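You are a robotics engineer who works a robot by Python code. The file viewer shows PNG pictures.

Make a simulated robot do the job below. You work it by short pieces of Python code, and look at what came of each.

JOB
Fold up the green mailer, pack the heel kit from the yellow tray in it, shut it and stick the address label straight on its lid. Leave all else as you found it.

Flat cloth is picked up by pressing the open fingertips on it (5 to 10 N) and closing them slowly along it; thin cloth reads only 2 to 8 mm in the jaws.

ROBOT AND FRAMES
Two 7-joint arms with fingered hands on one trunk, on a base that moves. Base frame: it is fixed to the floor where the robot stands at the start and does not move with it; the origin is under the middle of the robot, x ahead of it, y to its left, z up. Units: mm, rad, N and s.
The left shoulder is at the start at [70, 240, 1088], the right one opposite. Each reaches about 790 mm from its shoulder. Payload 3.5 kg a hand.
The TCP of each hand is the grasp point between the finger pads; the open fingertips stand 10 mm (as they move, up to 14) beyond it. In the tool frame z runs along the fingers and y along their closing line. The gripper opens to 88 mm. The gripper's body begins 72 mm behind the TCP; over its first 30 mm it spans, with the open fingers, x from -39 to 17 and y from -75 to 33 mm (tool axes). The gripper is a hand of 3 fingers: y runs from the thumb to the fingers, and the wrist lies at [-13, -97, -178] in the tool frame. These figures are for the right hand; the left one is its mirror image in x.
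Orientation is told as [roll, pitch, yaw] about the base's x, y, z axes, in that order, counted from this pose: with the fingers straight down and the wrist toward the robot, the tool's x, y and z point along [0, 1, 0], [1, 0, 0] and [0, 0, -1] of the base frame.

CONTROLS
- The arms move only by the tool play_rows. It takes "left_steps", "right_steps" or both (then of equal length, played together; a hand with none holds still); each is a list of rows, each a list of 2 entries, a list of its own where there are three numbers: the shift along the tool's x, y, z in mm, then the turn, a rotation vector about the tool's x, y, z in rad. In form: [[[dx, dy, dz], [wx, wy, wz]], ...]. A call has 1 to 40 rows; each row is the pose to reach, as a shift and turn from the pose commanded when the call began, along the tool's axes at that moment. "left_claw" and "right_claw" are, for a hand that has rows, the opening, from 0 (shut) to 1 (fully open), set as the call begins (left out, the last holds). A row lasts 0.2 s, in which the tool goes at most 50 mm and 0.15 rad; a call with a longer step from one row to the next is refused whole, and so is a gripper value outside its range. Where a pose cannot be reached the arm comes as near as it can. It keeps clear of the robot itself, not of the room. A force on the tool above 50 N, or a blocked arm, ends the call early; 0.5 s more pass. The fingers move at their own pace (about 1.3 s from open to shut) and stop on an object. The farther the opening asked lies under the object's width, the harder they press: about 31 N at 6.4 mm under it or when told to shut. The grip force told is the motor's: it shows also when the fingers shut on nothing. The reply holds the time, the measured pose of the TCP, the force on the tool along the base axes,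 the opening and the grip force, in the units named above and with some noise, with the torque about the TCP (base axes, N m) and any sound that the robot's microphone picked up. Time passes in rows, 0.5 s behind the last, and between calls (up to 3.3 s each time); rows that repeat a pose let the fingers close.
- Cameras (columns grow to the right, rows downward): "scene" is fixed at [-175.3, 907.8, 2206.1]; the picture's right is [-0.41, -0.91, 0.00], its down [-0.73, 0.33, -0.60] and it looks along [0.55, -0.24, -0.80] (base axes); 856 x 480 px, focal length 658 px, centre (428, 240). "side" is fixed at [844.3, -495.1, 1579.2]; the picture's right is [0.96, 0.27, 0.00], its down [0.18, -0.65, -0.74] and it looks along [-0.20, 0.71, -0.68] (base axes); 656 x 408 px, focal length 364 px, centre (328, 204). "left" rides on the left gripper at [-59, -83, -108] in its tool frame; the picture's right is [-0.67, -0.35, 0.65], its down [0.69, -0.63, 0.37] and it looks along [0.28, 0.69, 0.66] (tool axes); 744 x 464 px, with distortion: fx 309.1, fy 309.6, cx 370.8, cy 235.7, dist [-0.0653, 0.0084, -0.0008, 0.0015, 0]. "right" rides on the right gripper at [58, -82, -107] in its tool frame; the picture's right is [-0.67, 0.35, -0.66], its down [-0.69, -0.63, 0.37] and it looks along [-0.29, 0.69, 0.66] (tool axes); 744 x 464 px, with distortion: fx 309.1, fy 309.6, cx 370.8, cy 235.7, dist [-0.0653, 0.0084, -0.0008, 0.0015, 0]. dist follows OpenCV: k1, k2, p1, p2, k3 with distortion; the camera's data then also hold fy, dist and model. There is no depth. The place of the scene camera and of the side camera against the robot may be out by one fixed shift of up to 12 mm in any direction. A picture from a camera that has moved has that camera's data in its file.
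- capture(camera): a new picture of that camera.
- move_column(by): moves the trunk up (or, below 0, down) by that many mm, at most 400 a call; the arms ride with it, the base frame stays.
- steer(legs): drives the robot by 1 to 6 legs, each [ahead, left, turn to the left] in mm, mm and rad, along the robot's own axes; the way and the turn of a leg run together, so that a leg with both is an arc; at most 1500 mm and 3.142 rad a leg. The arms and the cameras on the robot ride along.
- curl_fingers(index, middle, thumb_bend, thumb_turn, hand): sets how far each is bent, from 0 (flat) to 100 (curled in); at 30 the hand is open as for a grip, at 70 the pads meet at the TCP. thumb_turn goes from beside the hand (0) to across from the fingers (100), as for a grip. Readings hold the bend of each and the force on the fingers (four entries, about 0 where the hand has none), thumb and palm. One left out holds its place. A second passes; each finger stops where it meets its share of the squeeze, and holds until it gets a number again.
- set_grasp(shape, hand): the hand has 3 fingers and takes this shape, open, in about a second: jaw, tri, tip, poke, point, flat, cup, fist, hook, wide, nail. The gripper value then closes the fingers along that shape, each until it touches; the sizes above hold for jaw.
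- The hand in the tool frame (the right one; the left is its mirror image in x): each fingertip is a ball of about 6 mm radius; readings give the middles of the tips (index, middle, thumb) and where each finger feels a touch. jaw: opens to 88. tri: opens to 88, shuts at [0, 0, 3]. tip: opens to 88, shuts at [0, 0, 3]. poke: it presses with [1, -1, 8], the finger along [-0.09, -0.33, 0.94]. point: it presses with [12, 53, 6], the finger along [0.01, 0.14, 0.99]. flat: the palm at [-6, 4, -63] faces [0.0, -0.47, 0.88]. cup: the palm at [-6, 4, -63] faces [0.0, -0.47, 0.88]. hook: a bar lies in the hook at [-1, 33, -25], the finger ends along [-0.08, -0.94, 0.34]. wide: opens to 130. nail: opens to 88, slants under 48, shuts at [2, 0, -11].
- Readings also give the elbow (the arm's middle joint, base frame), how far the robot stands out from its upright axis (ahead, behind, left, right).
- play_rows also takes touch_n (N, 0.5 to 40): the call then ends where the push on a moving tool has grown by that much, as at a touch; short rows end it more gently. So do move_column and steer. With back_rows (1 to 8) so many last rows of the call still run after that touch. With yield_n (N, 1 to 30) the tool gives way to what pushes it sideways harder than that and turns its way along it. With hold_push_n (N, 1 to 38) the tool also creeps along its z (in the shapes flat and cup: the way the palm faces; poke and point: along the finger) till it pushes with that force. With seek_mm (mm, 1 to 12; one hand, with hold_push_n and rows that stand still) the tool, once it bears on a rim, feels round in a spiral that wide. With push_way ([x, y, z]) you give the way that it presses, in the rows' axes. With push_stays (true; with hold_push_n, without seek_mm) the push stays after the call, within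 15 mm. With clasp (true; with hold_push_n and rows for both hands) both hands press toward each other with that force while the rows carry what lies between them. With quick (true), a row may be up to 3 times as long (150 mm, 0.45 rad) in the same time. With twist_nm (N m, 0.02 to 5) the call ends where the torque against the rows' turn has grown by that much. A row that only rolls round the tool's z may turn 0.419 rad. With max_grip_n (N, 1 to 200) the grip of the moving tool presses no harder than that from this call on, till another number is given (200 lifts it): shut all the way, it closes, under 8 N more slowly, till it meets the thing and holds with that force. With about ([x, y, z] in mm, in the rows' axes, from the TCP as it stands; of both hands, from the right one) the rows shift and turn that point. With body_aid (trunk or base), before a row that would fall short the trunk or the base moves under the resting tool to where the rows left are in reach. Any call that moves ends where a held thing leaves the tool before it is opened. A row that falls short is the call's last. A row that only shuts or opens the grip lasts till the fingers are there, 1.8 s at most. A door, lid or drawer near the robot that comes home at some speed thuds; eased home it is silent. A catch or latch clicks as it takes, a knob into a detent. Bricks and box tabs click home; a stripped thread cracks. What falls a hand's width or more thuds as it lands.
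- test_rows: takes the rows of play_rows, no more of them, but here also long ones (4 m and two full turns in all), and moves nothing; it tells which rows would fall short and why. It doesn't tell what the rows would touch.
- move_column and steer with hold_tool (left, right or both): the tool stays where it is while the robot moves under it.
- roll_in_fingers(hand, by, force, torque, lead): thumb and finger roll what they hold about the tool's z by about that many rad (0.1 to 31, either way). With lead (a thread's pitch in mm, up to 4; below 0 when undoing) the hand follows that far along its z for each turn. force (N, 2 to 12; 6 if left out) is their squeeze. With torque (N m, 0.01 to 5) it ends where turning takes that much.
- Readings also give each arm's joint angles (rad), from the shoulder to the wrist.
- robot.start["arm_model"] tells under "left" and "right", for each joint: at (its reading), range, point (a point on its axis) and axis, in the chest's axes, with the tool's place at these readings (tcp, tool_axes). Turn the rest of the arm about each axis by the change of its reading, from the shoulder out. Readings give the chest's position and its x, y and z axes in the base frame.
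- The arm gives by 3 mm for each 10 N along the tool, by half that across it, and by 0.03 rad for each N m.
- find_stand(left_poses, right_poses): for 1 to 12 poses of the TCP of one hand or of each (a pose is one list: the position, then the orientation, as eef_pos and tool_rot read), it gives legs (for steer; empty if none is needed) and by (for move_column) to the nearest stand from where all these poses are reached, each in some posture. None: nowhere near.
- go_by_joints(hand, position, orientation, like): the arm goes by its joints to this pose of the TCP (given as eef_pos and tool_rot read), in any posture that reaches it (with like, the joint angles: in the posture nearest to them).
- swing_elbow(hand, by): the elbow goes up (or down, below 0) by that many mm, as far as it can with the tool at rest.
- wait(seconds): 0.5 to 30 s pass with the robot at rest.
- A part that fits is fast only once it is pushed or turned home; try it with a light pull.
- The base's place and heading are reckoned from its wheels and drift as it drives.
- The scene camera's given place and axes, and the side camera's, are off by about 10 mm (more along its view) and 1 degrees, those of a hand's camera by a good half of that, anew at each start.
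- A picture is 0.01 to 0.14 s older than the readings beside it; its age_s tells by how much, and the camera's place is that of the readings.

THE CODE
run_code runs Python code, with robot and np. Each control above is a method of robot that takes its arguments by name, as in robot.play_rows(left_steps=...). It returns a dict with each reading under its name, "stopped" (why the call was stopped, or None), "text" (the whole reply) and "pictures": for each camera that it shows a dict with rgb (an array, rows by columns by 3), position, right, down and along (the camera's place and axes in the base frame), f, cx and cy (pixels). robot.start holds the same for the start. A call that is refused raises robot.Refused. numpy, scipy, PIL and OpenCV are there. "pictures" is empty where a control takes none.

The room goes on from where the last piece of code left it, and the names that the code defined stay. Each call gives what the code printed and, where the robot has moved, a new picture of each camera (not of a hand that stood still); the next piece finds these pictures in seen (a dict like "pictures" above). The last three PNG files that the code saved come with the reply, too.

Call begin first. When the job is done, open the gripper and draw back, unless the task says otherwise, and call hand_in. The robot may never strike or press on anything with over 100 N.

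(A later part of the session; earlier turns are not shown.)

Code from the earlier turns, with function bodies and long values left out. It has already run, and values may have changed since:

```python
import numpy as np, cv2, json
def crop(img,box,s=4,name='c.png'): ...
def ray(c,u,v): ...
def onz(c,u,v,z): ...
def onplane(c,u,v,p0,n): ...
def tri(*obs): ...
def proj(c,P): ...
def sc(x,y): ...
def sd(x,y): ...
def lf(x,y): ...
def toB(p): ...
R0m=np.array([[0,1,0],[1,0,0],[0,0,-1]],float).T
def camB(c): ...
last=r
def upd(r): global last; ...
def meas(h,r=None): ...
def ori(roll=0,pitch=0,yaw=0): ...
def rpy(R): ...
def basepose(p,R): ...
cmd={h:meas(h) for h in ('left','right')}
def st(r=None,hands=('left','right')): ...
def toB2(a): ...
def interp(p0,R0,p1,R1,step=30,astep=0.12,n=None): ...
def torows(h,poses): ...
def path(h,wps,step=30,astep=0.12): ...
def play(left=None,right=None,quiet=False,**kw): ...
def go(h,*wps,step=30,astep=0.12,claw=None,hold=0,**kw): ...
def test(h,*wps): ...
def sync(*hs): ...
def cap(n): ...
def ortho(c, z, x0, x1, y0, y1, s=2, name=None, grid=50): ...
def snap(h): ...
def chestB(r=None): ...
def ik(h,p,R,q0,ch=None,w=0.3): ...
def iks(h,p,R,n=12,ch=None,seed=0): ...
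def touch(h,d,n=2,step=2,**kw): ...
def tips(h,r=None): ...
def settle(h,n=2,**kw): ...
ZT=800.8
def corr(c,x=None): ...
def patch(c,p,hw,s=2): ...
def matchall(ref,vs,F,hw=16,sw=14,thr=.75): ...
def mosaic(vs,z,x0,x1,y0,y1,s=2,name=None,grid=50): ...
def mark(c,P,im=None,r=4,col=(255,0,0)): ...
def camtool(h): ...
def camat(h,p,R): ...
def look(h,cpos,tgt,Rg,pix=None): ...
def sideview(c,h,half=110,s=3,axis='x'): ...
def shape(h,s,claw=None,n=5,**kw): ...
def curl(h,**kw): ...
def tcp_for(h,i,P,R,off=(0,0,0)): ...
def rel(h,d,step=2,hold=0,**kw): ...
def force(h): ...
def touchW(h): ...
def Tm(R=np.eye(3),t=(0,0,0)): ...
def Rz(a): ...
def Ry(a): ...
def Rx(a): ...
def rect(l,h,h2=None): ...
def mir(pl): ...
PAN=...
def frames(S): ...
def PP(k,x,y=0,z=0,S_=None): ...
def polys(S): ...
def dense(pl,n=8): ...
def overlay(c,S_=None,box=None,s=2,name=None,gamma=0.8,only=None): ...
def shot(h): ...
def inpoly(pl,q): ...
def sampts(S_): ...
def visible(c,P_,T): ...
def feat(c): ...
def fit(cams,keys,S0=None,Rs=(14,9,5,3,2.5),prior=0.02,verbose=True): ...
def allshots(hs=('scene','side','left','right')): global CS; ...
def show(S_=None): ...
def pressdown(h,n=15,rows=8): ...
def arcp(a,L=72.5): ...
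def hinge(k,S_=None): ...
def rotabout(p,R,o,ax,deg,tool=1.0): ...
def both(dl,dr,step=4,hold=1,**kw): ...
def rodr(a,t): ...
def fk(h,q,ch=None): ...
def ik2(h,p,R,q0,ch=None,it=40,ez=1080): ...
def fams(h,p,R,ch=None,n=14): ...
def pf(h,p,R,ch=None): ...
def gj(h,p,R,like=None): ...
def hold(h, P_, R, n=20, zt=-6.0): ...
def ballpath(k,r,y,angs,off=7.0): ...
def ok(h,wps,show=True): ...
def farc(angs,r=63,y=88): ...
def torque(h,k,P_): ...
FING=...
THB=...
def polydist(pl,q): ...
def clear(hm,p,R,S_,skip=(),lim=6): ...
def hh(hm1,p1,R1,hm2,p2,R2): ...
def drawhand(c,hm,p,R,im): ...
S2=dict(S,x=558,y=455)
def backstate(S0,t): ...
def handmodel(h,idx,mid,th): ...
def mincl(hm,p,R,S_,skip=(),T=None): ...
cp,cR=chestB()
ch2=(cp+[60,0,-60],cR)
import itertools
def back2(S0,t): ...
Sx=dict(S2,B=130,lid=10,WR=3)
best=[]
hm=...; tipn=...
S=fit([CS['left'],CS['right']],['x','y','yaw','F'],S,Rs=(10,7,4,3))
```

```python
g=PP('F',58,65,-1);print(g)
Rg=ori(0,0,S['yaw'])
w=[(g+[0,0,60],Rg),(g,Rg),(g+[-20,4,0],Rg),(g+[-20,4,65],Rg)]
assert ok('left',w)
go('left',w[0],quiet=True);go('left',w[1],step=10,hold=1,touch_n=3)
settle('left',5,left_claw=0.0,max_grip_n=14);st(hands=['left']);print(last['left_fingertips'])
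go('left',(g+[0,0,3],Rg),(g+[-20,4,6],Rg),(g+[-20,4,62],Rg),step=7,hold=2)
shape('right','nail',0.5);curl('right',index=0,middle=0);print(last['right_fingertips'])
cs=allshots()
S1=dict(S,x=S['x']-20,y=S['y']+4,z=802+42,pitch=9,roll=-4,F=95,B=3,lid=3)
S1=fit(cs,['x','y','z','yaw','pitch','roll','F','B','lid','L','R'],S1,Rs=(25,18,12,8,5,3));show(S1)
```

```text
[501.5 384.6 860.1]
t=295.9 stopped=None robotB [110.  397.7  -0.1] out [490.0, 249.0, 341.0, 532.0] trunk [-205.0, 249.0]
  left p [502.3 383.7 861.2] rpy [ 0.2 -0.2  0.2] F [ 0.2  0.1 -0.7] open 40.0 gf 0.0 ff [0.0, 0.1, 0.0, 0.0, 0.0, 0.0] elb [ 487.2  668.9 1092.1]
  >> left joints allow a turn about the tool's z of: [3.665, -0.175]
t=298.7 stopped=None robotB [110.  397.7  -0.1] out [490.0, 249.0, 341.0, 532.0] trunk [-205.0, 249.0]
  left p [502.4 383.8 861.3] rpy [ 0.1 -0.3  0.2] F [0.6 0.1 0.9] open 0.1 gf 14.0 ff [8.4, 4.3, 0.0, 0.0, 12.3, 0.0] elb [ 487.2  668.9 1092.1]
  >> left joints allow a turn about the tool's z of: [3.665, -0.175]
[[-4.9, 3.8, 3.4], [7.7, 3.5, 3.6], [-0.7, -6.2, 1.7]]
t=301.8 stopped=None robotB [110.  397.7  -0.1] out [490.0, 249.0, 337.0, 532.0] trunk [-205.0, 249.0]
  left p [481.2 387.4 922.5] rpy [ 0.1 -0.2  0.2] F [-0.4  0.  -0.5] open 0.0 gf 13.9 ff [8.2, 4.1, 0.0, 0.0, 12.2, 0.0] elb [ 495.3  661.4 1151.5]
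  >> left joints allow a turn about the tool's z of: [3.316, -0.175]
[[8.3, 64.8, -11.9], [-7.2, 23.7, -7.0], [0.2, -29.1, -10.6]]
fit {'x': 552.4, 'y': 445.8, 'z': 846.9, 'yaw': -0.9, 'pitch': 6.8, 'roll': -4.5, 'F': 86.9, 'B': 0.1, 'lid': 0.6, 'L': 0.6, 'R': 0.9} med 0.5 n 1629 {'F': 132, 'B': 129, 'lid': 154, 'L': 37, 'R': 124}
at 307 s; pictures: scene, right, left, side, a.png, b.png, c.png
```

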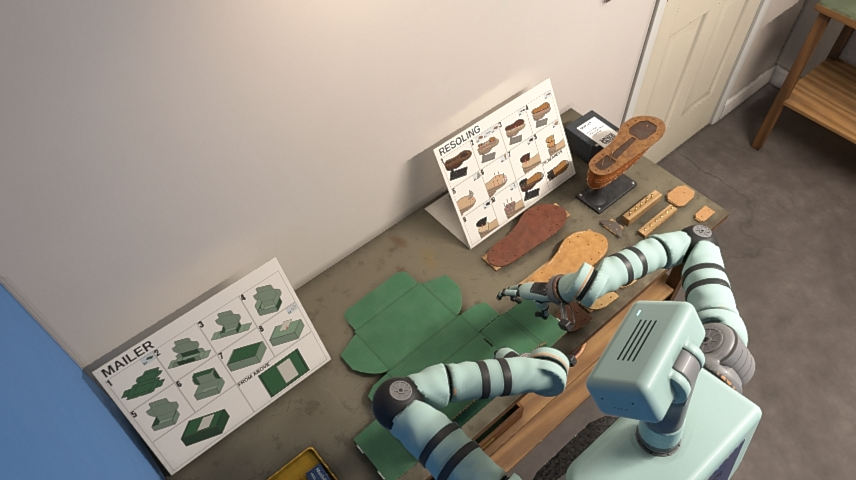

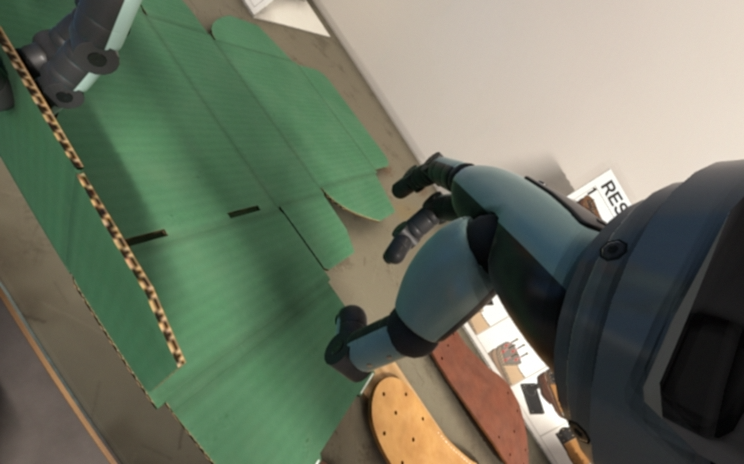

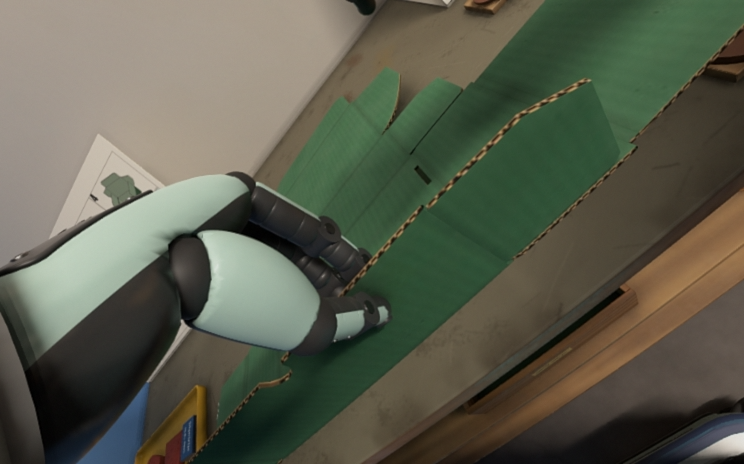

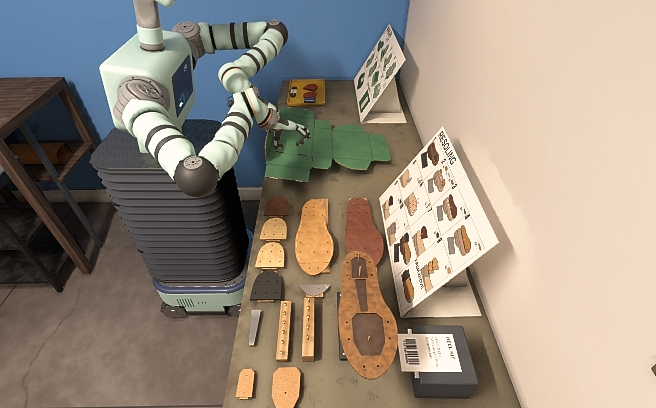

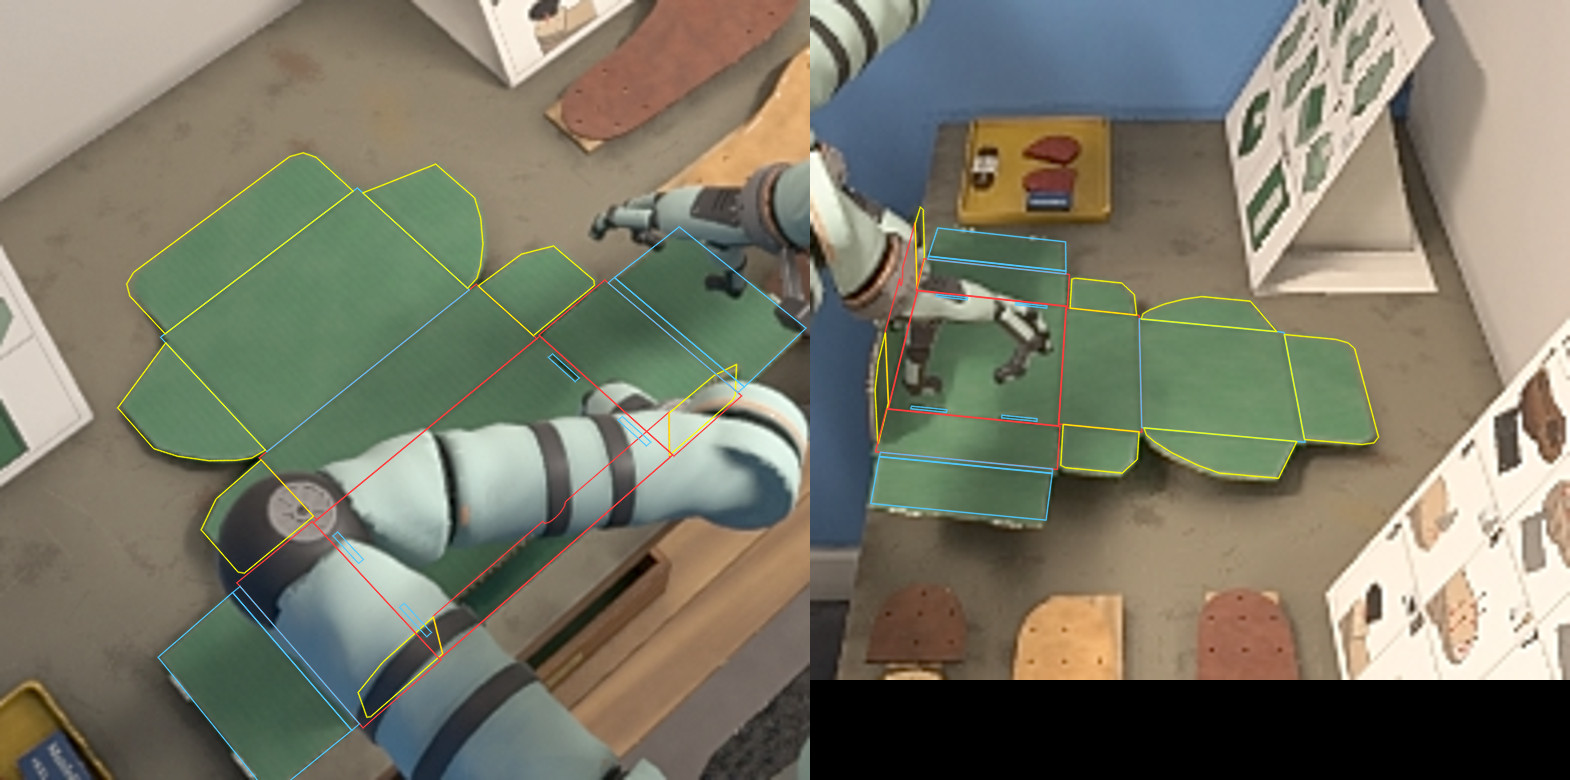

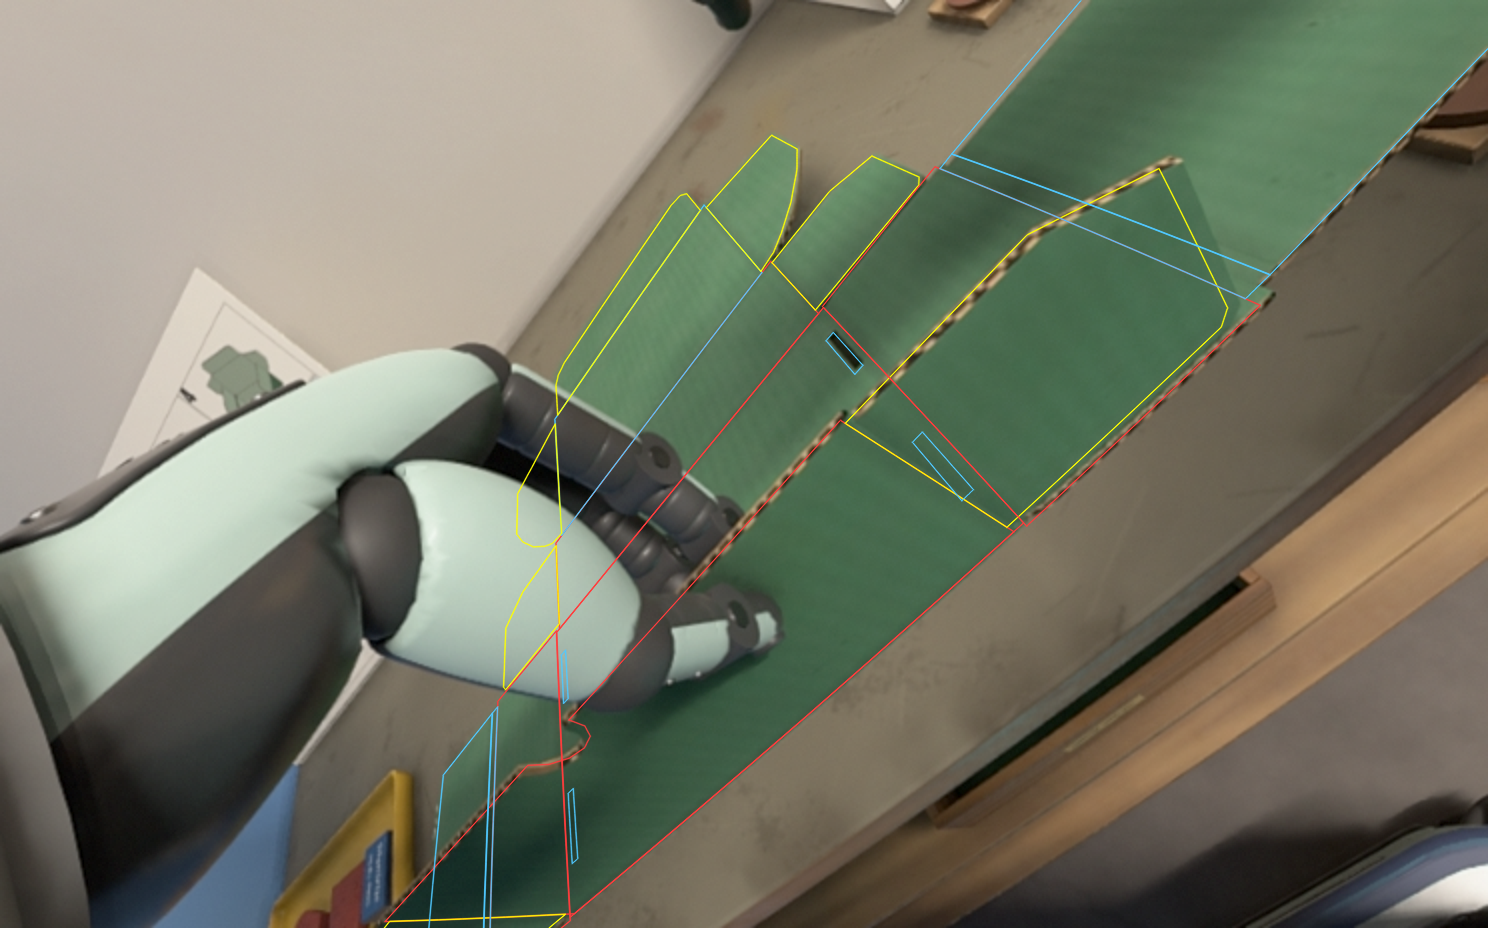

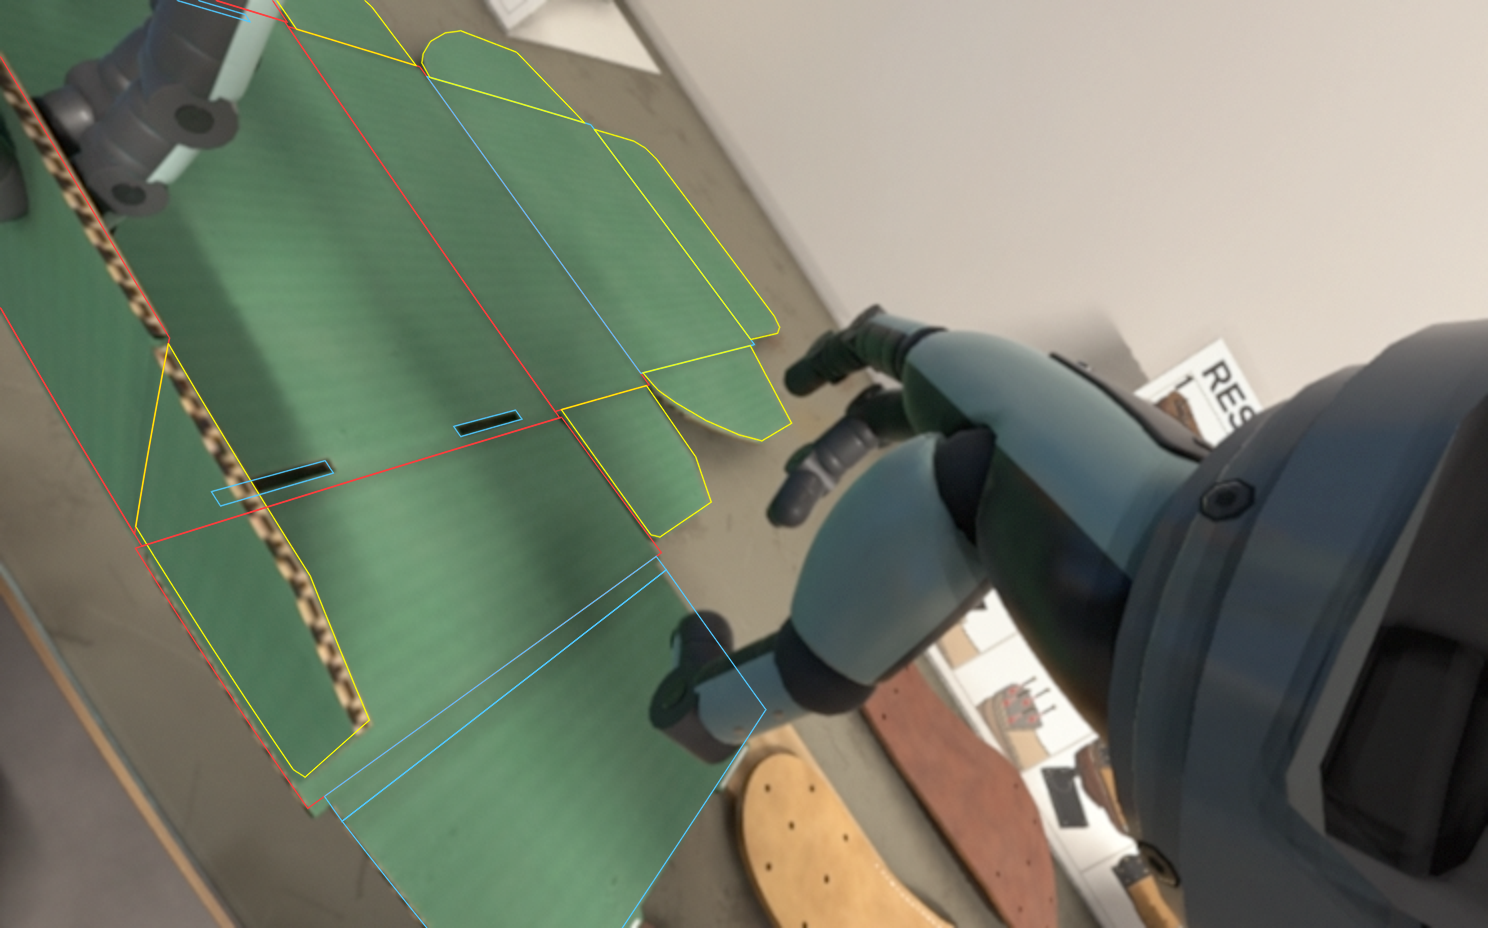

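```python
curl('right',index=0,middle=0);curl('right',index=0,middle=0);print(last['right_fingertips'])
TH=np.array([0.2,-29.0,-11.3])
hmT=handmodel('right','flat','flat','nail')
Rw=ori(0,-22,58)
bi=PP('WR',39,42,0,S1);bo=PP('WR',58,28,0,S1);print(bi,bo)
bi[2]=bo[2]=816
for b in (bo+[0,0,60],bo+[0,0,20],bo,bi): print(clear(hmT,b-Rw@TH,Rw,S1,lim=10))
w=[(bo+[0,0,110]-Rw@TH,Rw),(bo-Rw@TH,Rw),(bi-Rw@TH,Rw)]
assert ok('right',w)
go('right',w[0],hold=1,quiet=True);sync('right');go('right',w[1],step=10,hold=1,touch_n=2.5);assert not last['stopped']
sync('right');go('right',w[2],step=5,hold=2,touch_n=2.5);print(tips('right'),bi)
cs=allshots();S1=fit(cs,['x','y','z','yaw','pitch','roll'],S1,Rs=(6,4,3));overlay(CS['right'],S1,(200,120,560,440),3,'a.png')
print(np.linalg.inv(frames(S1)['WR'])@np.r_[tips('right')[2],1])
```

```text
[[8.7, 80.7, -21.1], [-9.0, 89.0, -16.4], [0.2, -29.1, -10.6]]
[739.8 298.5 836.1] [725.7 279.8 839.1]
{}
{'thtip/WR': 7.7}
{'th/table': 5.3, 'thtip/table': 5.8}
{'th/WR': 1.8, 'thm/WR': 5.7, 'th/table': 5.3, 'thtip/table': 5.8}
t=316.6 stopped=None robotB [110.  397.7  -0.1] out [693.0, 249.0, 337.0, 439.0] trunk [-205.0, 249.0]
  right p [745.4 305.7 815.8] rpy [ -0.3 -21.8  57.8] F [ 0.2 -0.5 -0.2] open 95.7 gf 0.0 ff [0.0, 0.0, 0.1, 0.1, 0.1, 0.0] elb [414.7  28.1 973.8]
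  >> right joints allow a turn about the tool's z of: [0.175, -0.873]
t=318.1 stopped=None robotB [110.  397.7  -0.1] out [703.0, 249.0, 337.0, 419.0] trunk [-205.0, 249.0]
  right p [756.3 323.4 816.2] rpy [ -0.2 -21.9  58.3] F [-0.1  0.8 -0.2] open 95.7 gf 0.0 ff [0.0, 0.0, 0.0, 0.0, 0.1, 0.1] elb [428.   52.9 976. ]
  >> right joints allow a turn about the tool's z of: [0.175, -0.698]
[[784.1 385.  865.8]
 [804.1 383.7 864.6]
 [739.8 297.2 815.2]] [739.8 298.5 816. ]
fit {'x': 552.1, 'y': 448.4, 'z': 848.4, 'yaw': -1.1, 'pitch': 7.4, 'roll': -2.9} med 0.58 n 1343 {}
[ 41.3  45.4 -16.5   1. ]
at 318 s; pictures: scene, right, side, a.png
```

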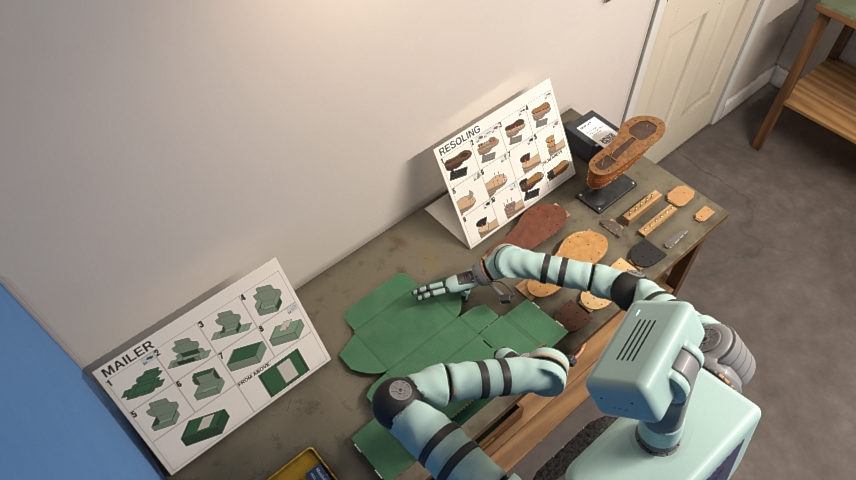

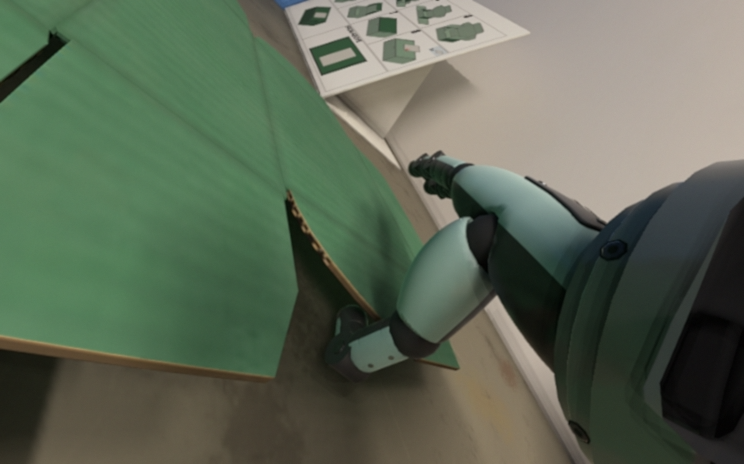

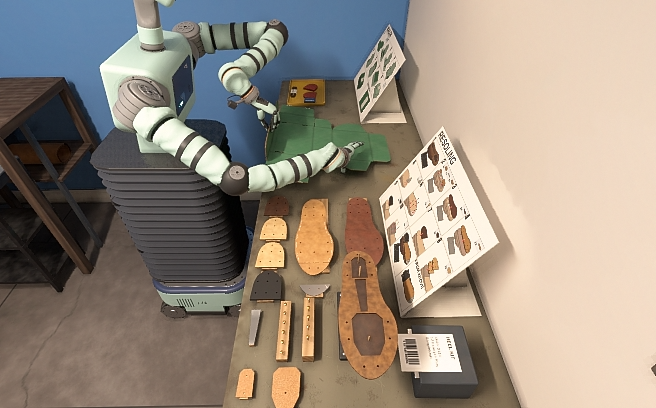

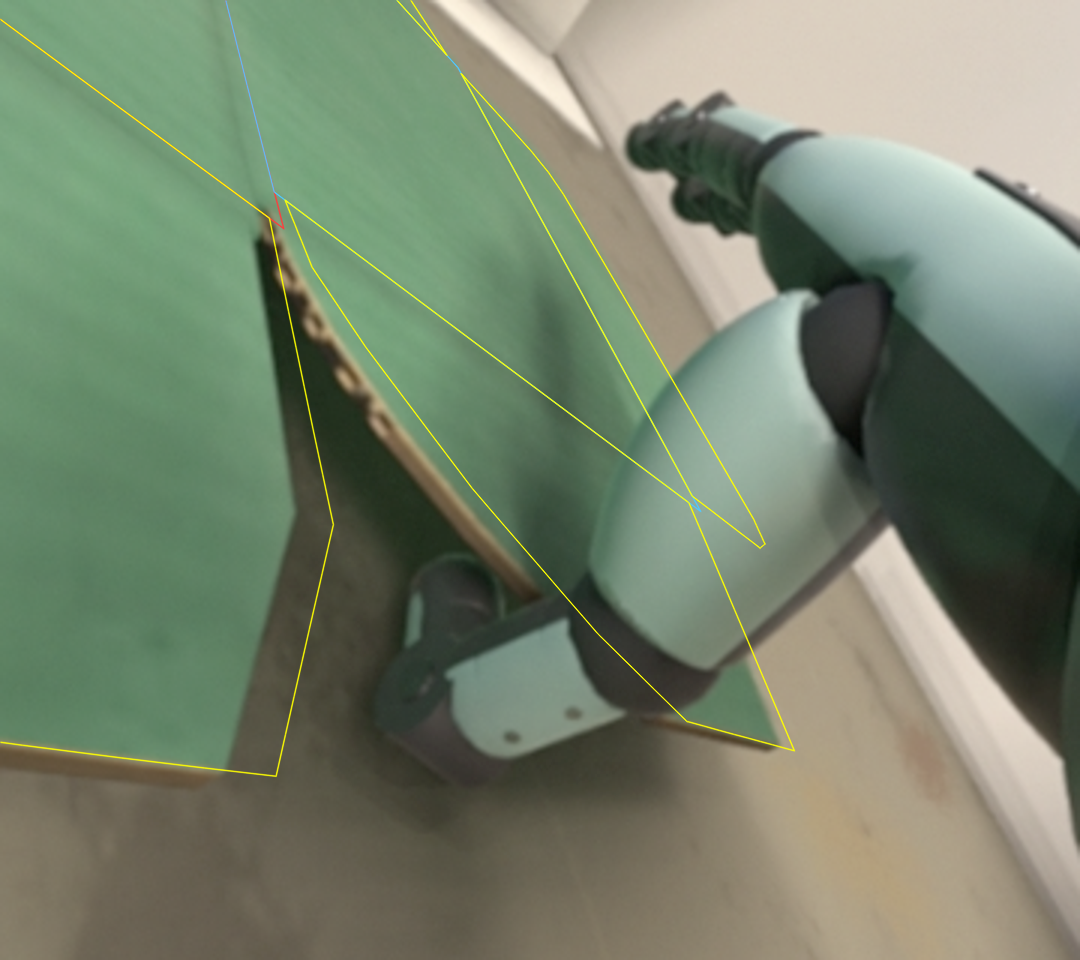

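```python
sync();both([0,0,-59],[6,3,0],step=5,hold=2)
settle('left',4,left_claw=0.4);rel('left',[0,0,60],step=15,quiet=True)
cs=allshots()
S1=dict(S,x=557,y=452,yaw=-0.5,z=809,pitch=-2,roll=-2)
S1=fit(cs,['x','y','z','yaw','pitch','roll','F','B','lid','L','R','WR'],S1,Rs=(14,10,7,5,3));show(S1)
print(np.linalg.inv(frames(S1)['WR'])@np.r_[tips('right')[2],1],last['right_finger forces'])
```

```text
t=321.0 stopped=None robotB [110.  397.7  -0.1] out [708.0, 249.0, 339.0, 412.0] trunk [-205.0, 249.0]
  left p [480.9 388.6 863.7] rpy [ 0.1 -0.3  0.2] F [ 0.6 -1.2  1.1] open 0.0 gf 13.8 ff [7.8, 4.2, 0.1, 0.0, 12.0, 0.1] elb [ 488.9  659.7 1096.5]
  right p [762.2 328.  815.5] rpy [ -0.1 -22.1  58.3] F [-1.1 -0.2 -0.5] open 95.7 gf 0.3 ff [0.0, 0.0, 0.0, 0.0, 0.7, 0.0] elb [434.7  57.4 975.5]
  >> left joints allow a turn about the tool's z of: [5.934, 0.0]
  >> right joints allow a turn about the tool's z of: [0.175, -0.698]
fit {'x': 557.9, 'y': 450.9, 'z': 805.3, 'yaw': -1.0, 'pitch': -0.1, 'roll': -3.0, 'F': 86.4, 'B': 6.4, 'lid': -4.7, 'L': 4.1, 'R': 2.0, 'WR': 1.9} med 0.46 n 1389 {'F': 150, 'B': 66, 'lid': 134, 'L': 60, 'R': 63, 'WR': 96}
[40.2 42.8 -9.7  1. ] [0.0, 0.0, 0.0, 0.1, 0.5, 0.1]
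at 324 s; pictures: scene, right, left, side, a.png, b.png, c.png
```

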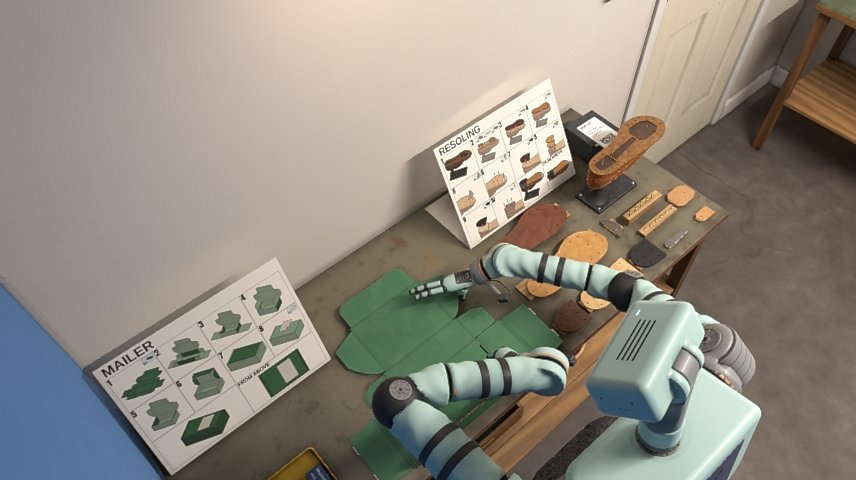

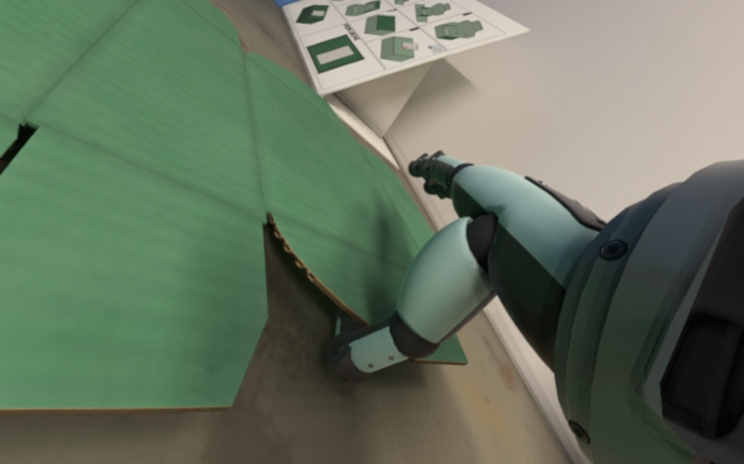

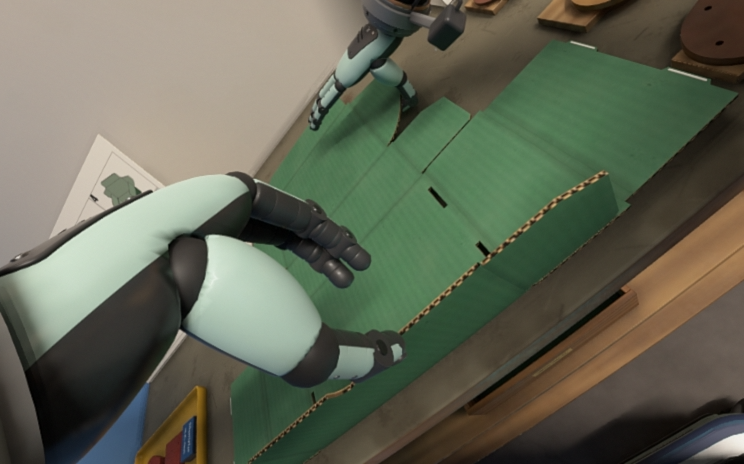

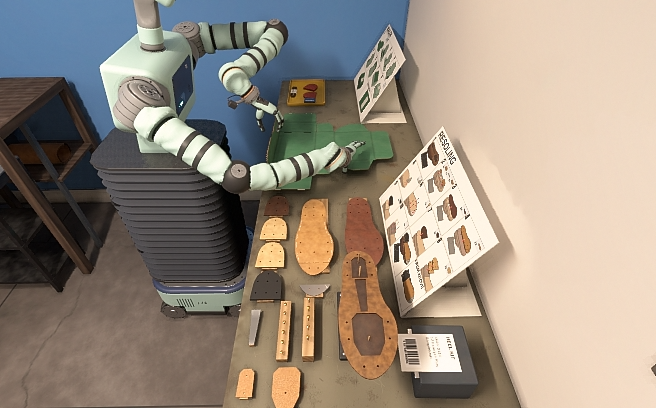

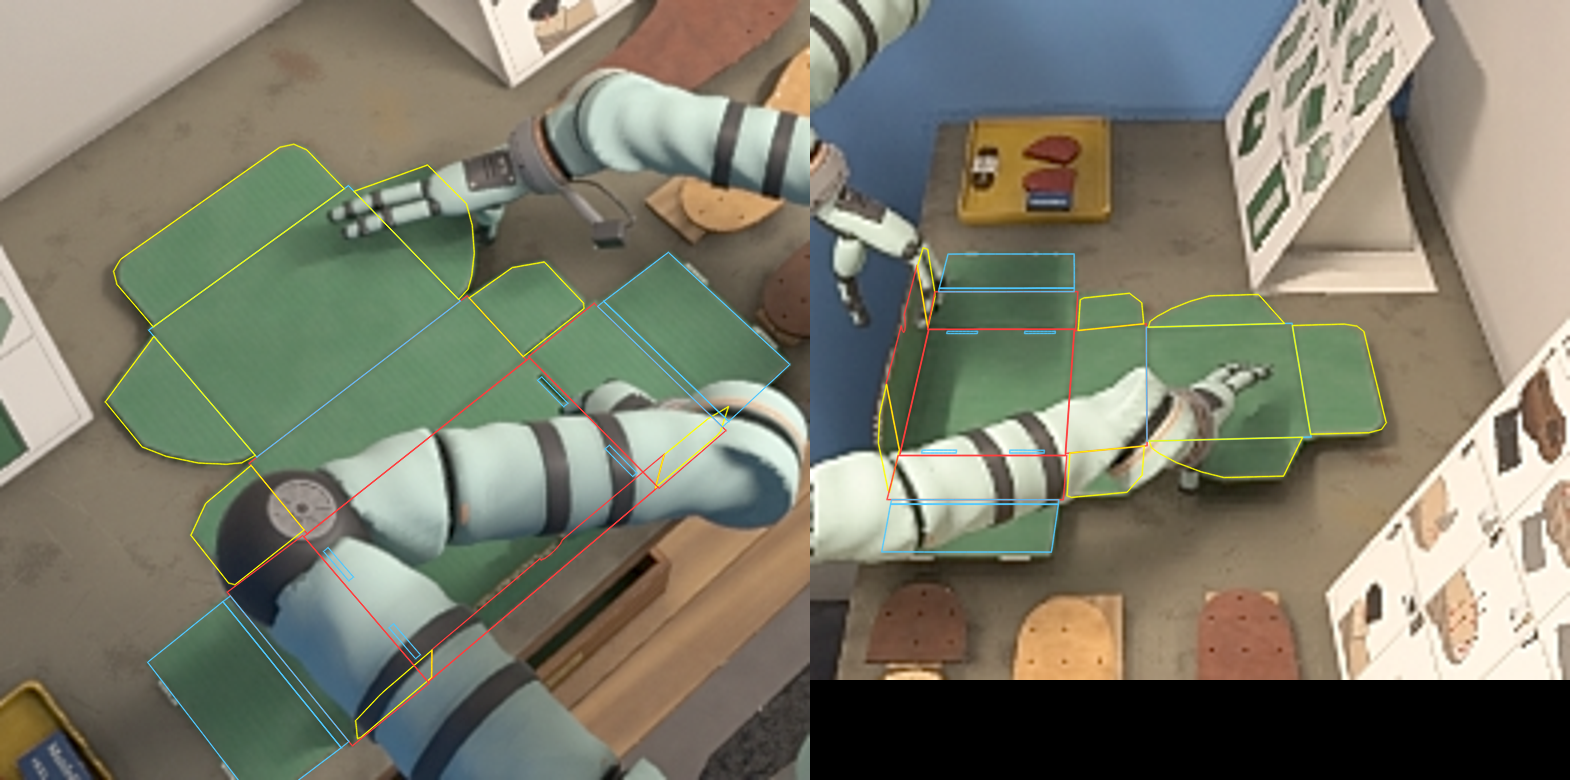

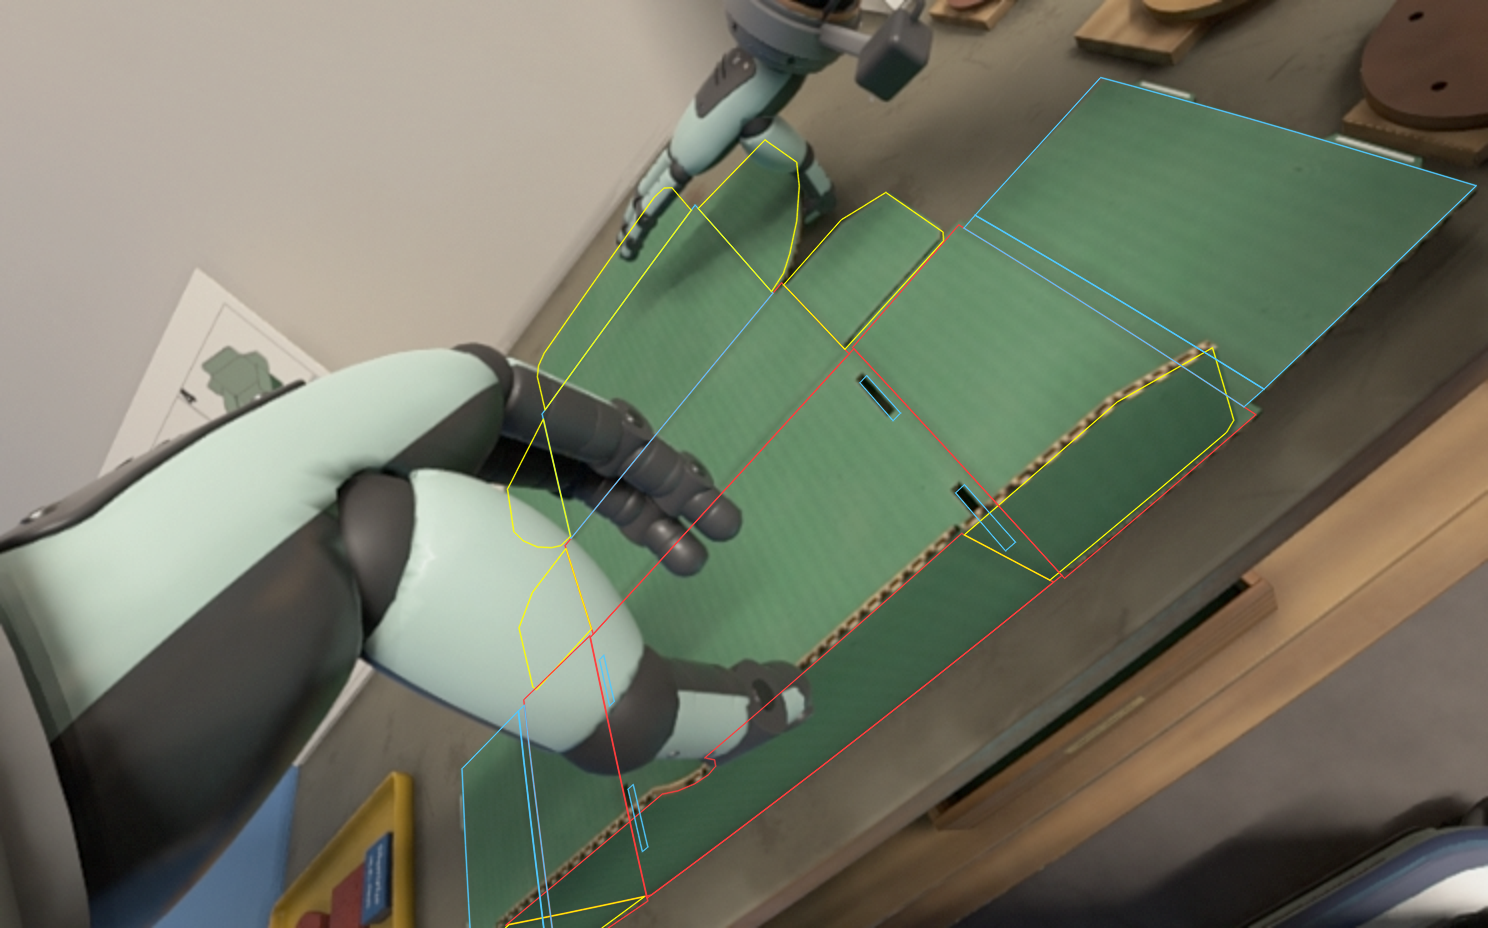

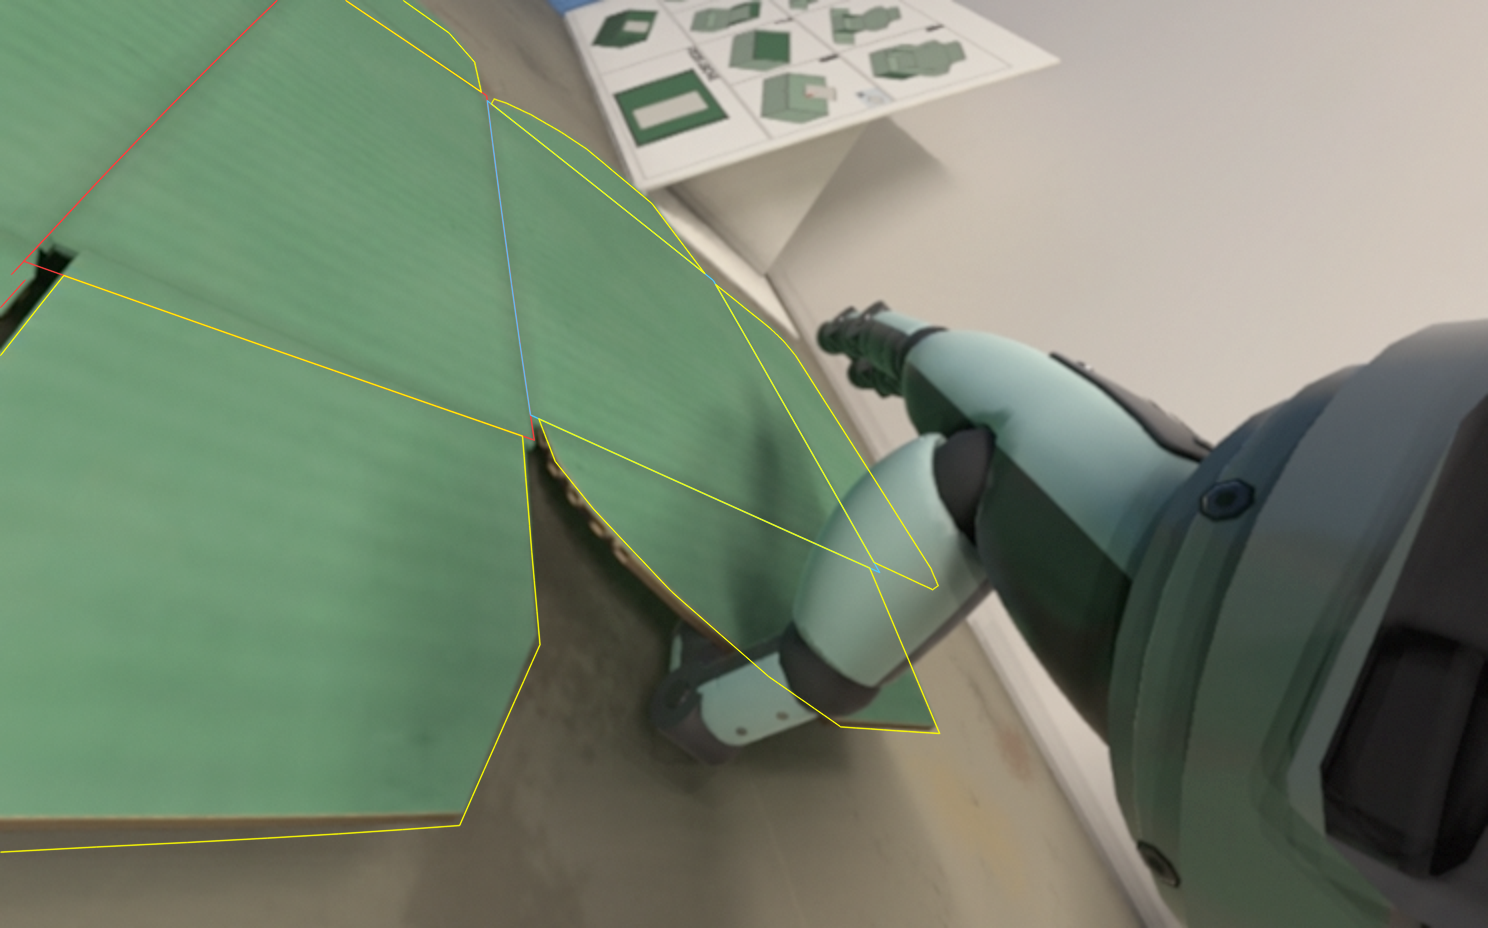

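```python
S=dict(S,x=557.9,y=450.9,yaw=-1.0)
go('left',([520,560,970],ori(0,0,-45)),quiet=True)
shape('left','flat');settle('left',3);print(last['left_fingertips'])
FL_=np.array(last['left_fingertips'][:2]).mean(0)
Rh=ori(0,-15,-90);tp=PP('base',-18,35,6.5)
hmF=handmodel('left','flat','flat','flat')
print(clear(hmF,tp-Rh@FL_,Rh,dict(S,B=130,lid=10),lim=12))
w=[(tp+[0,0,120]-Rh@FL_,Rh),(tp+[0,0,18]-Rh@FL_,Rh)]
assert ok('left',w)
go('left',w[0],quiet=True);go('left',w[1],step=15,hold=1,touch_n=3)
touch('left',[0,0,-26],4,step=1.5,quiet=True)
def pressW(h,n,d=(0,0,-1),rows=8,**kw):
    return play(**{h:[cmd[h]]*rows},hold_push_n=n,push_stays=True,push_way=list(map(float,cmd[h][1].T@np.array(d,float))),**kw)
pressW('left',18);print(tips('left'),touchW('left'))
```

```text
[[-10.4, 81.0, -20.3], [8.4, 88.7, -15.3], [-34.2, 46.8, -39.7]]
{'thtip/base': 10.7, 'midtip/base': 1.7, 'idx/base': 10.9, 'mid/base': 10.9, 'idxtip/base': 1.7, 'th/F': 11.7, 'flange/WL': 8.9, 'midtip/table': 3.4, 'idxtip/table': 3.4}
t=334.9 stopped=None robotB [110.  397.7  -0.1] out [708.0, 249.0, 549.0, 411.0] trunk [-205.0, 249.0]
  left p [540.  563.7 785.4] rpy [ -0.1 -15.2 -89.7] F [1.  0.6 0.4] open 0.0 gf 0.1 ff [0.0, 0.0, 0.0, 0.0, 0.1, 0.1] elb [318.3 866.6 992.8]
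  >> left joints allow a turn about the tool's z of: [3.491, -0.524]
t=341.1 stopped=None robotB [110.  397.7  -0.1] out [708.0, 249.0, 540.0, 410.0] trunk [-205.0, 250.0]
  left p [540.4 561.9 758.9] rpy [  0.1 -17.8 -89.7] F [-1.2  0.8 17. ] open 0.0 gf 0.1 ff [6.8, 10.7, 0.0, 0.0, 0.0, 0.0] elb [315.6 858.4 970.5]
  >> left joints allow a turn about the tool's z of: [3.491, -0.524]
[[530.9 489.2 805.7]
 [549.6 480.6 806.3]
 [506.3 529.4 811. ]] [[531.2, 489.2, 803.3], [550.6, 480.4, 803.3], None]
at 341 s; pictures: scene, left, side
```

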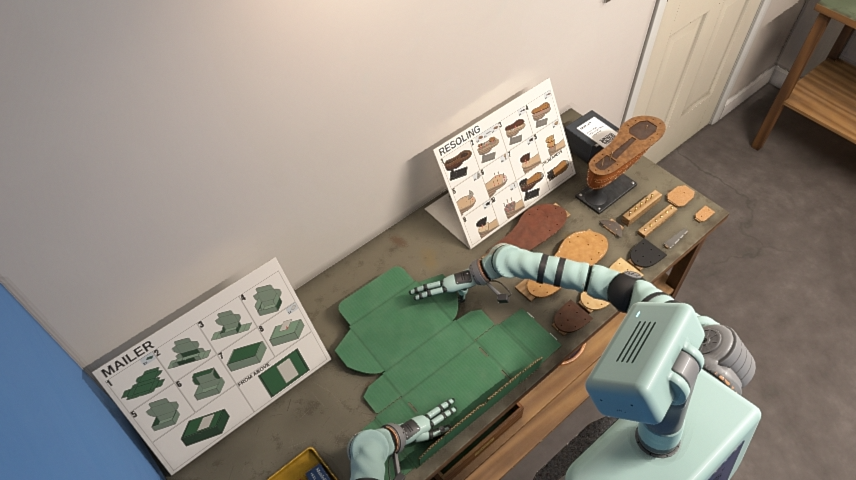

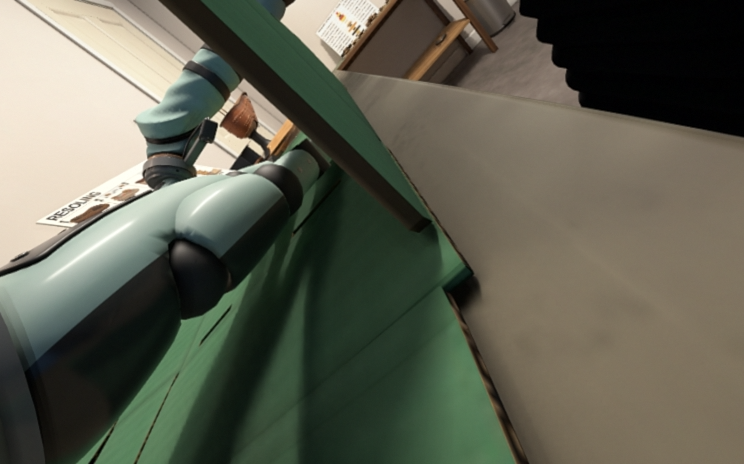

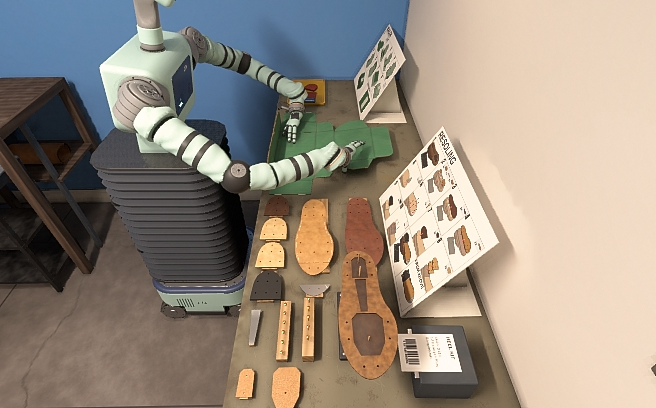

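```python
cs=allshots(('scene','side','right'));S=fit(cs,['x','y','yaw','B','lid','WR'],dict(S,B=8,lid=0,WR=3),Rs=(8,6,4,3))
loc=(np.linalg.inv(frames(S)['WR'])@np.r_[tips('right')[2],1]);print(loc,last['right_finger forces'])
def backstate(S0,t):
    f=min(t/35,1);return dict(S0,B=t,lid=9*f,WR=15*f)
def bpose(t,w=40,s_=43):
    Sx=backstate(S,t);b=PP('WR',w,s_,-8,Sx);R=Ry(-(t-7)*.75)@ori(0,-22-5*min(t-7,30)/30,58);return b-R@TH,R
for t in (15,30,45,60,75,90):
    p,R=bpose(t);print(t,rpy(R),clear(hmT,p,R,backstate(S,t),skip=('thtip',)),hh(hmT,p,R,hmF,*meas('left')))
assert ok('right',[bpose(t) for t in range(10,91,10)])
sync('right')
for t0 in (10,20,30,40):
    play(right=[bpose(t) for t in (t0,t0+3,t0+6,t0+6)],quiet=True);print(t0+6,force('right'),last['right_finger forces'],force('left'))
cs=allshots(('scene','side','right'));S=fit(cs,['x','y','yaw','B','lid','WR','T','WL'],backstate(S,46),Rs=(14,10,7,4,3));show()
print(np.linalg.inv(frames(S)['WR'])@np.r_[tips('right')[2],1])
```

```text
fit {'x': 558.2, 'y': 451.7, 'yaw': -0.8, 'B': 8.2, 'lid': -1.4, 'WR': 9.2} med 0.49 n 1218 {'B': 47, 'lid': 110, 'WR': 77}
[41.4 40.9 -9.3  1. ] [0.0, 0.0, 0.1, 0.0, 1.5, 0.1]
15 [ -5.7 -26.4  60.4] {'th/WR': 0.9} (239.3, 'cam', 'midtip')
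30 [-17.6 -33.9  66.9] {'th/WR': 1.5} (237.2, 'cam', 'midtip')
45 [-31.2 -38.6  75.3] {'th/WR': 1.5} (232.8, 'idxtip', 'mid')
60 [-45.6 -40.6  84.5] {'th/WR': 1.1} (219.9, 'idxtip', 'mid')
75 [-60.4 -40.7  94.2] {'th/WR': 0.6} (205.3, 'idxtip', 'mid')
90 [-74.9 -39.  103.5] {'th/WR': 0.2} (189.8, 'idxtip', 'mid')
16 [-1.1 -0.4 -2.2] [0.0, 0.0, 0.0, 0.1, 2.0, 0.0] [-0.1 -1.  20.4]
26 [ 0.4  0.4 -3.9] [0.0, 0.1, 0.0, 0.1, 2.9, 0.0] [-1.7 -1.  18.8]
36 [ 0.8 -0.1 -2.2] [0.0, 0.0, 0.1, 0.1, 2.8, 0.0] [-0.4 -2.4 20.6]
46 [ 1.2 -0.8 -2.1] [0.0, 0.0, 0.0, 0.1, 2.2, 0.0] [-1.6 -1.1 17.6]
fit {'x': 559.1, 'y': 453.8, 'yaw': -0.7, 'B': 46.3, 'lid': 10.5, 'WR': 13.8, 'T': -16.7, 'WL': -14.6} med 0.51 n 1279 {'B': 93, 'lid': 116, 'WR': 69, 'T': 84, 'WL': 89}
[41.9 43.  -9.6  1. ]
at 346 s; pictures: scene, right, left, side, a.png, c.png
```

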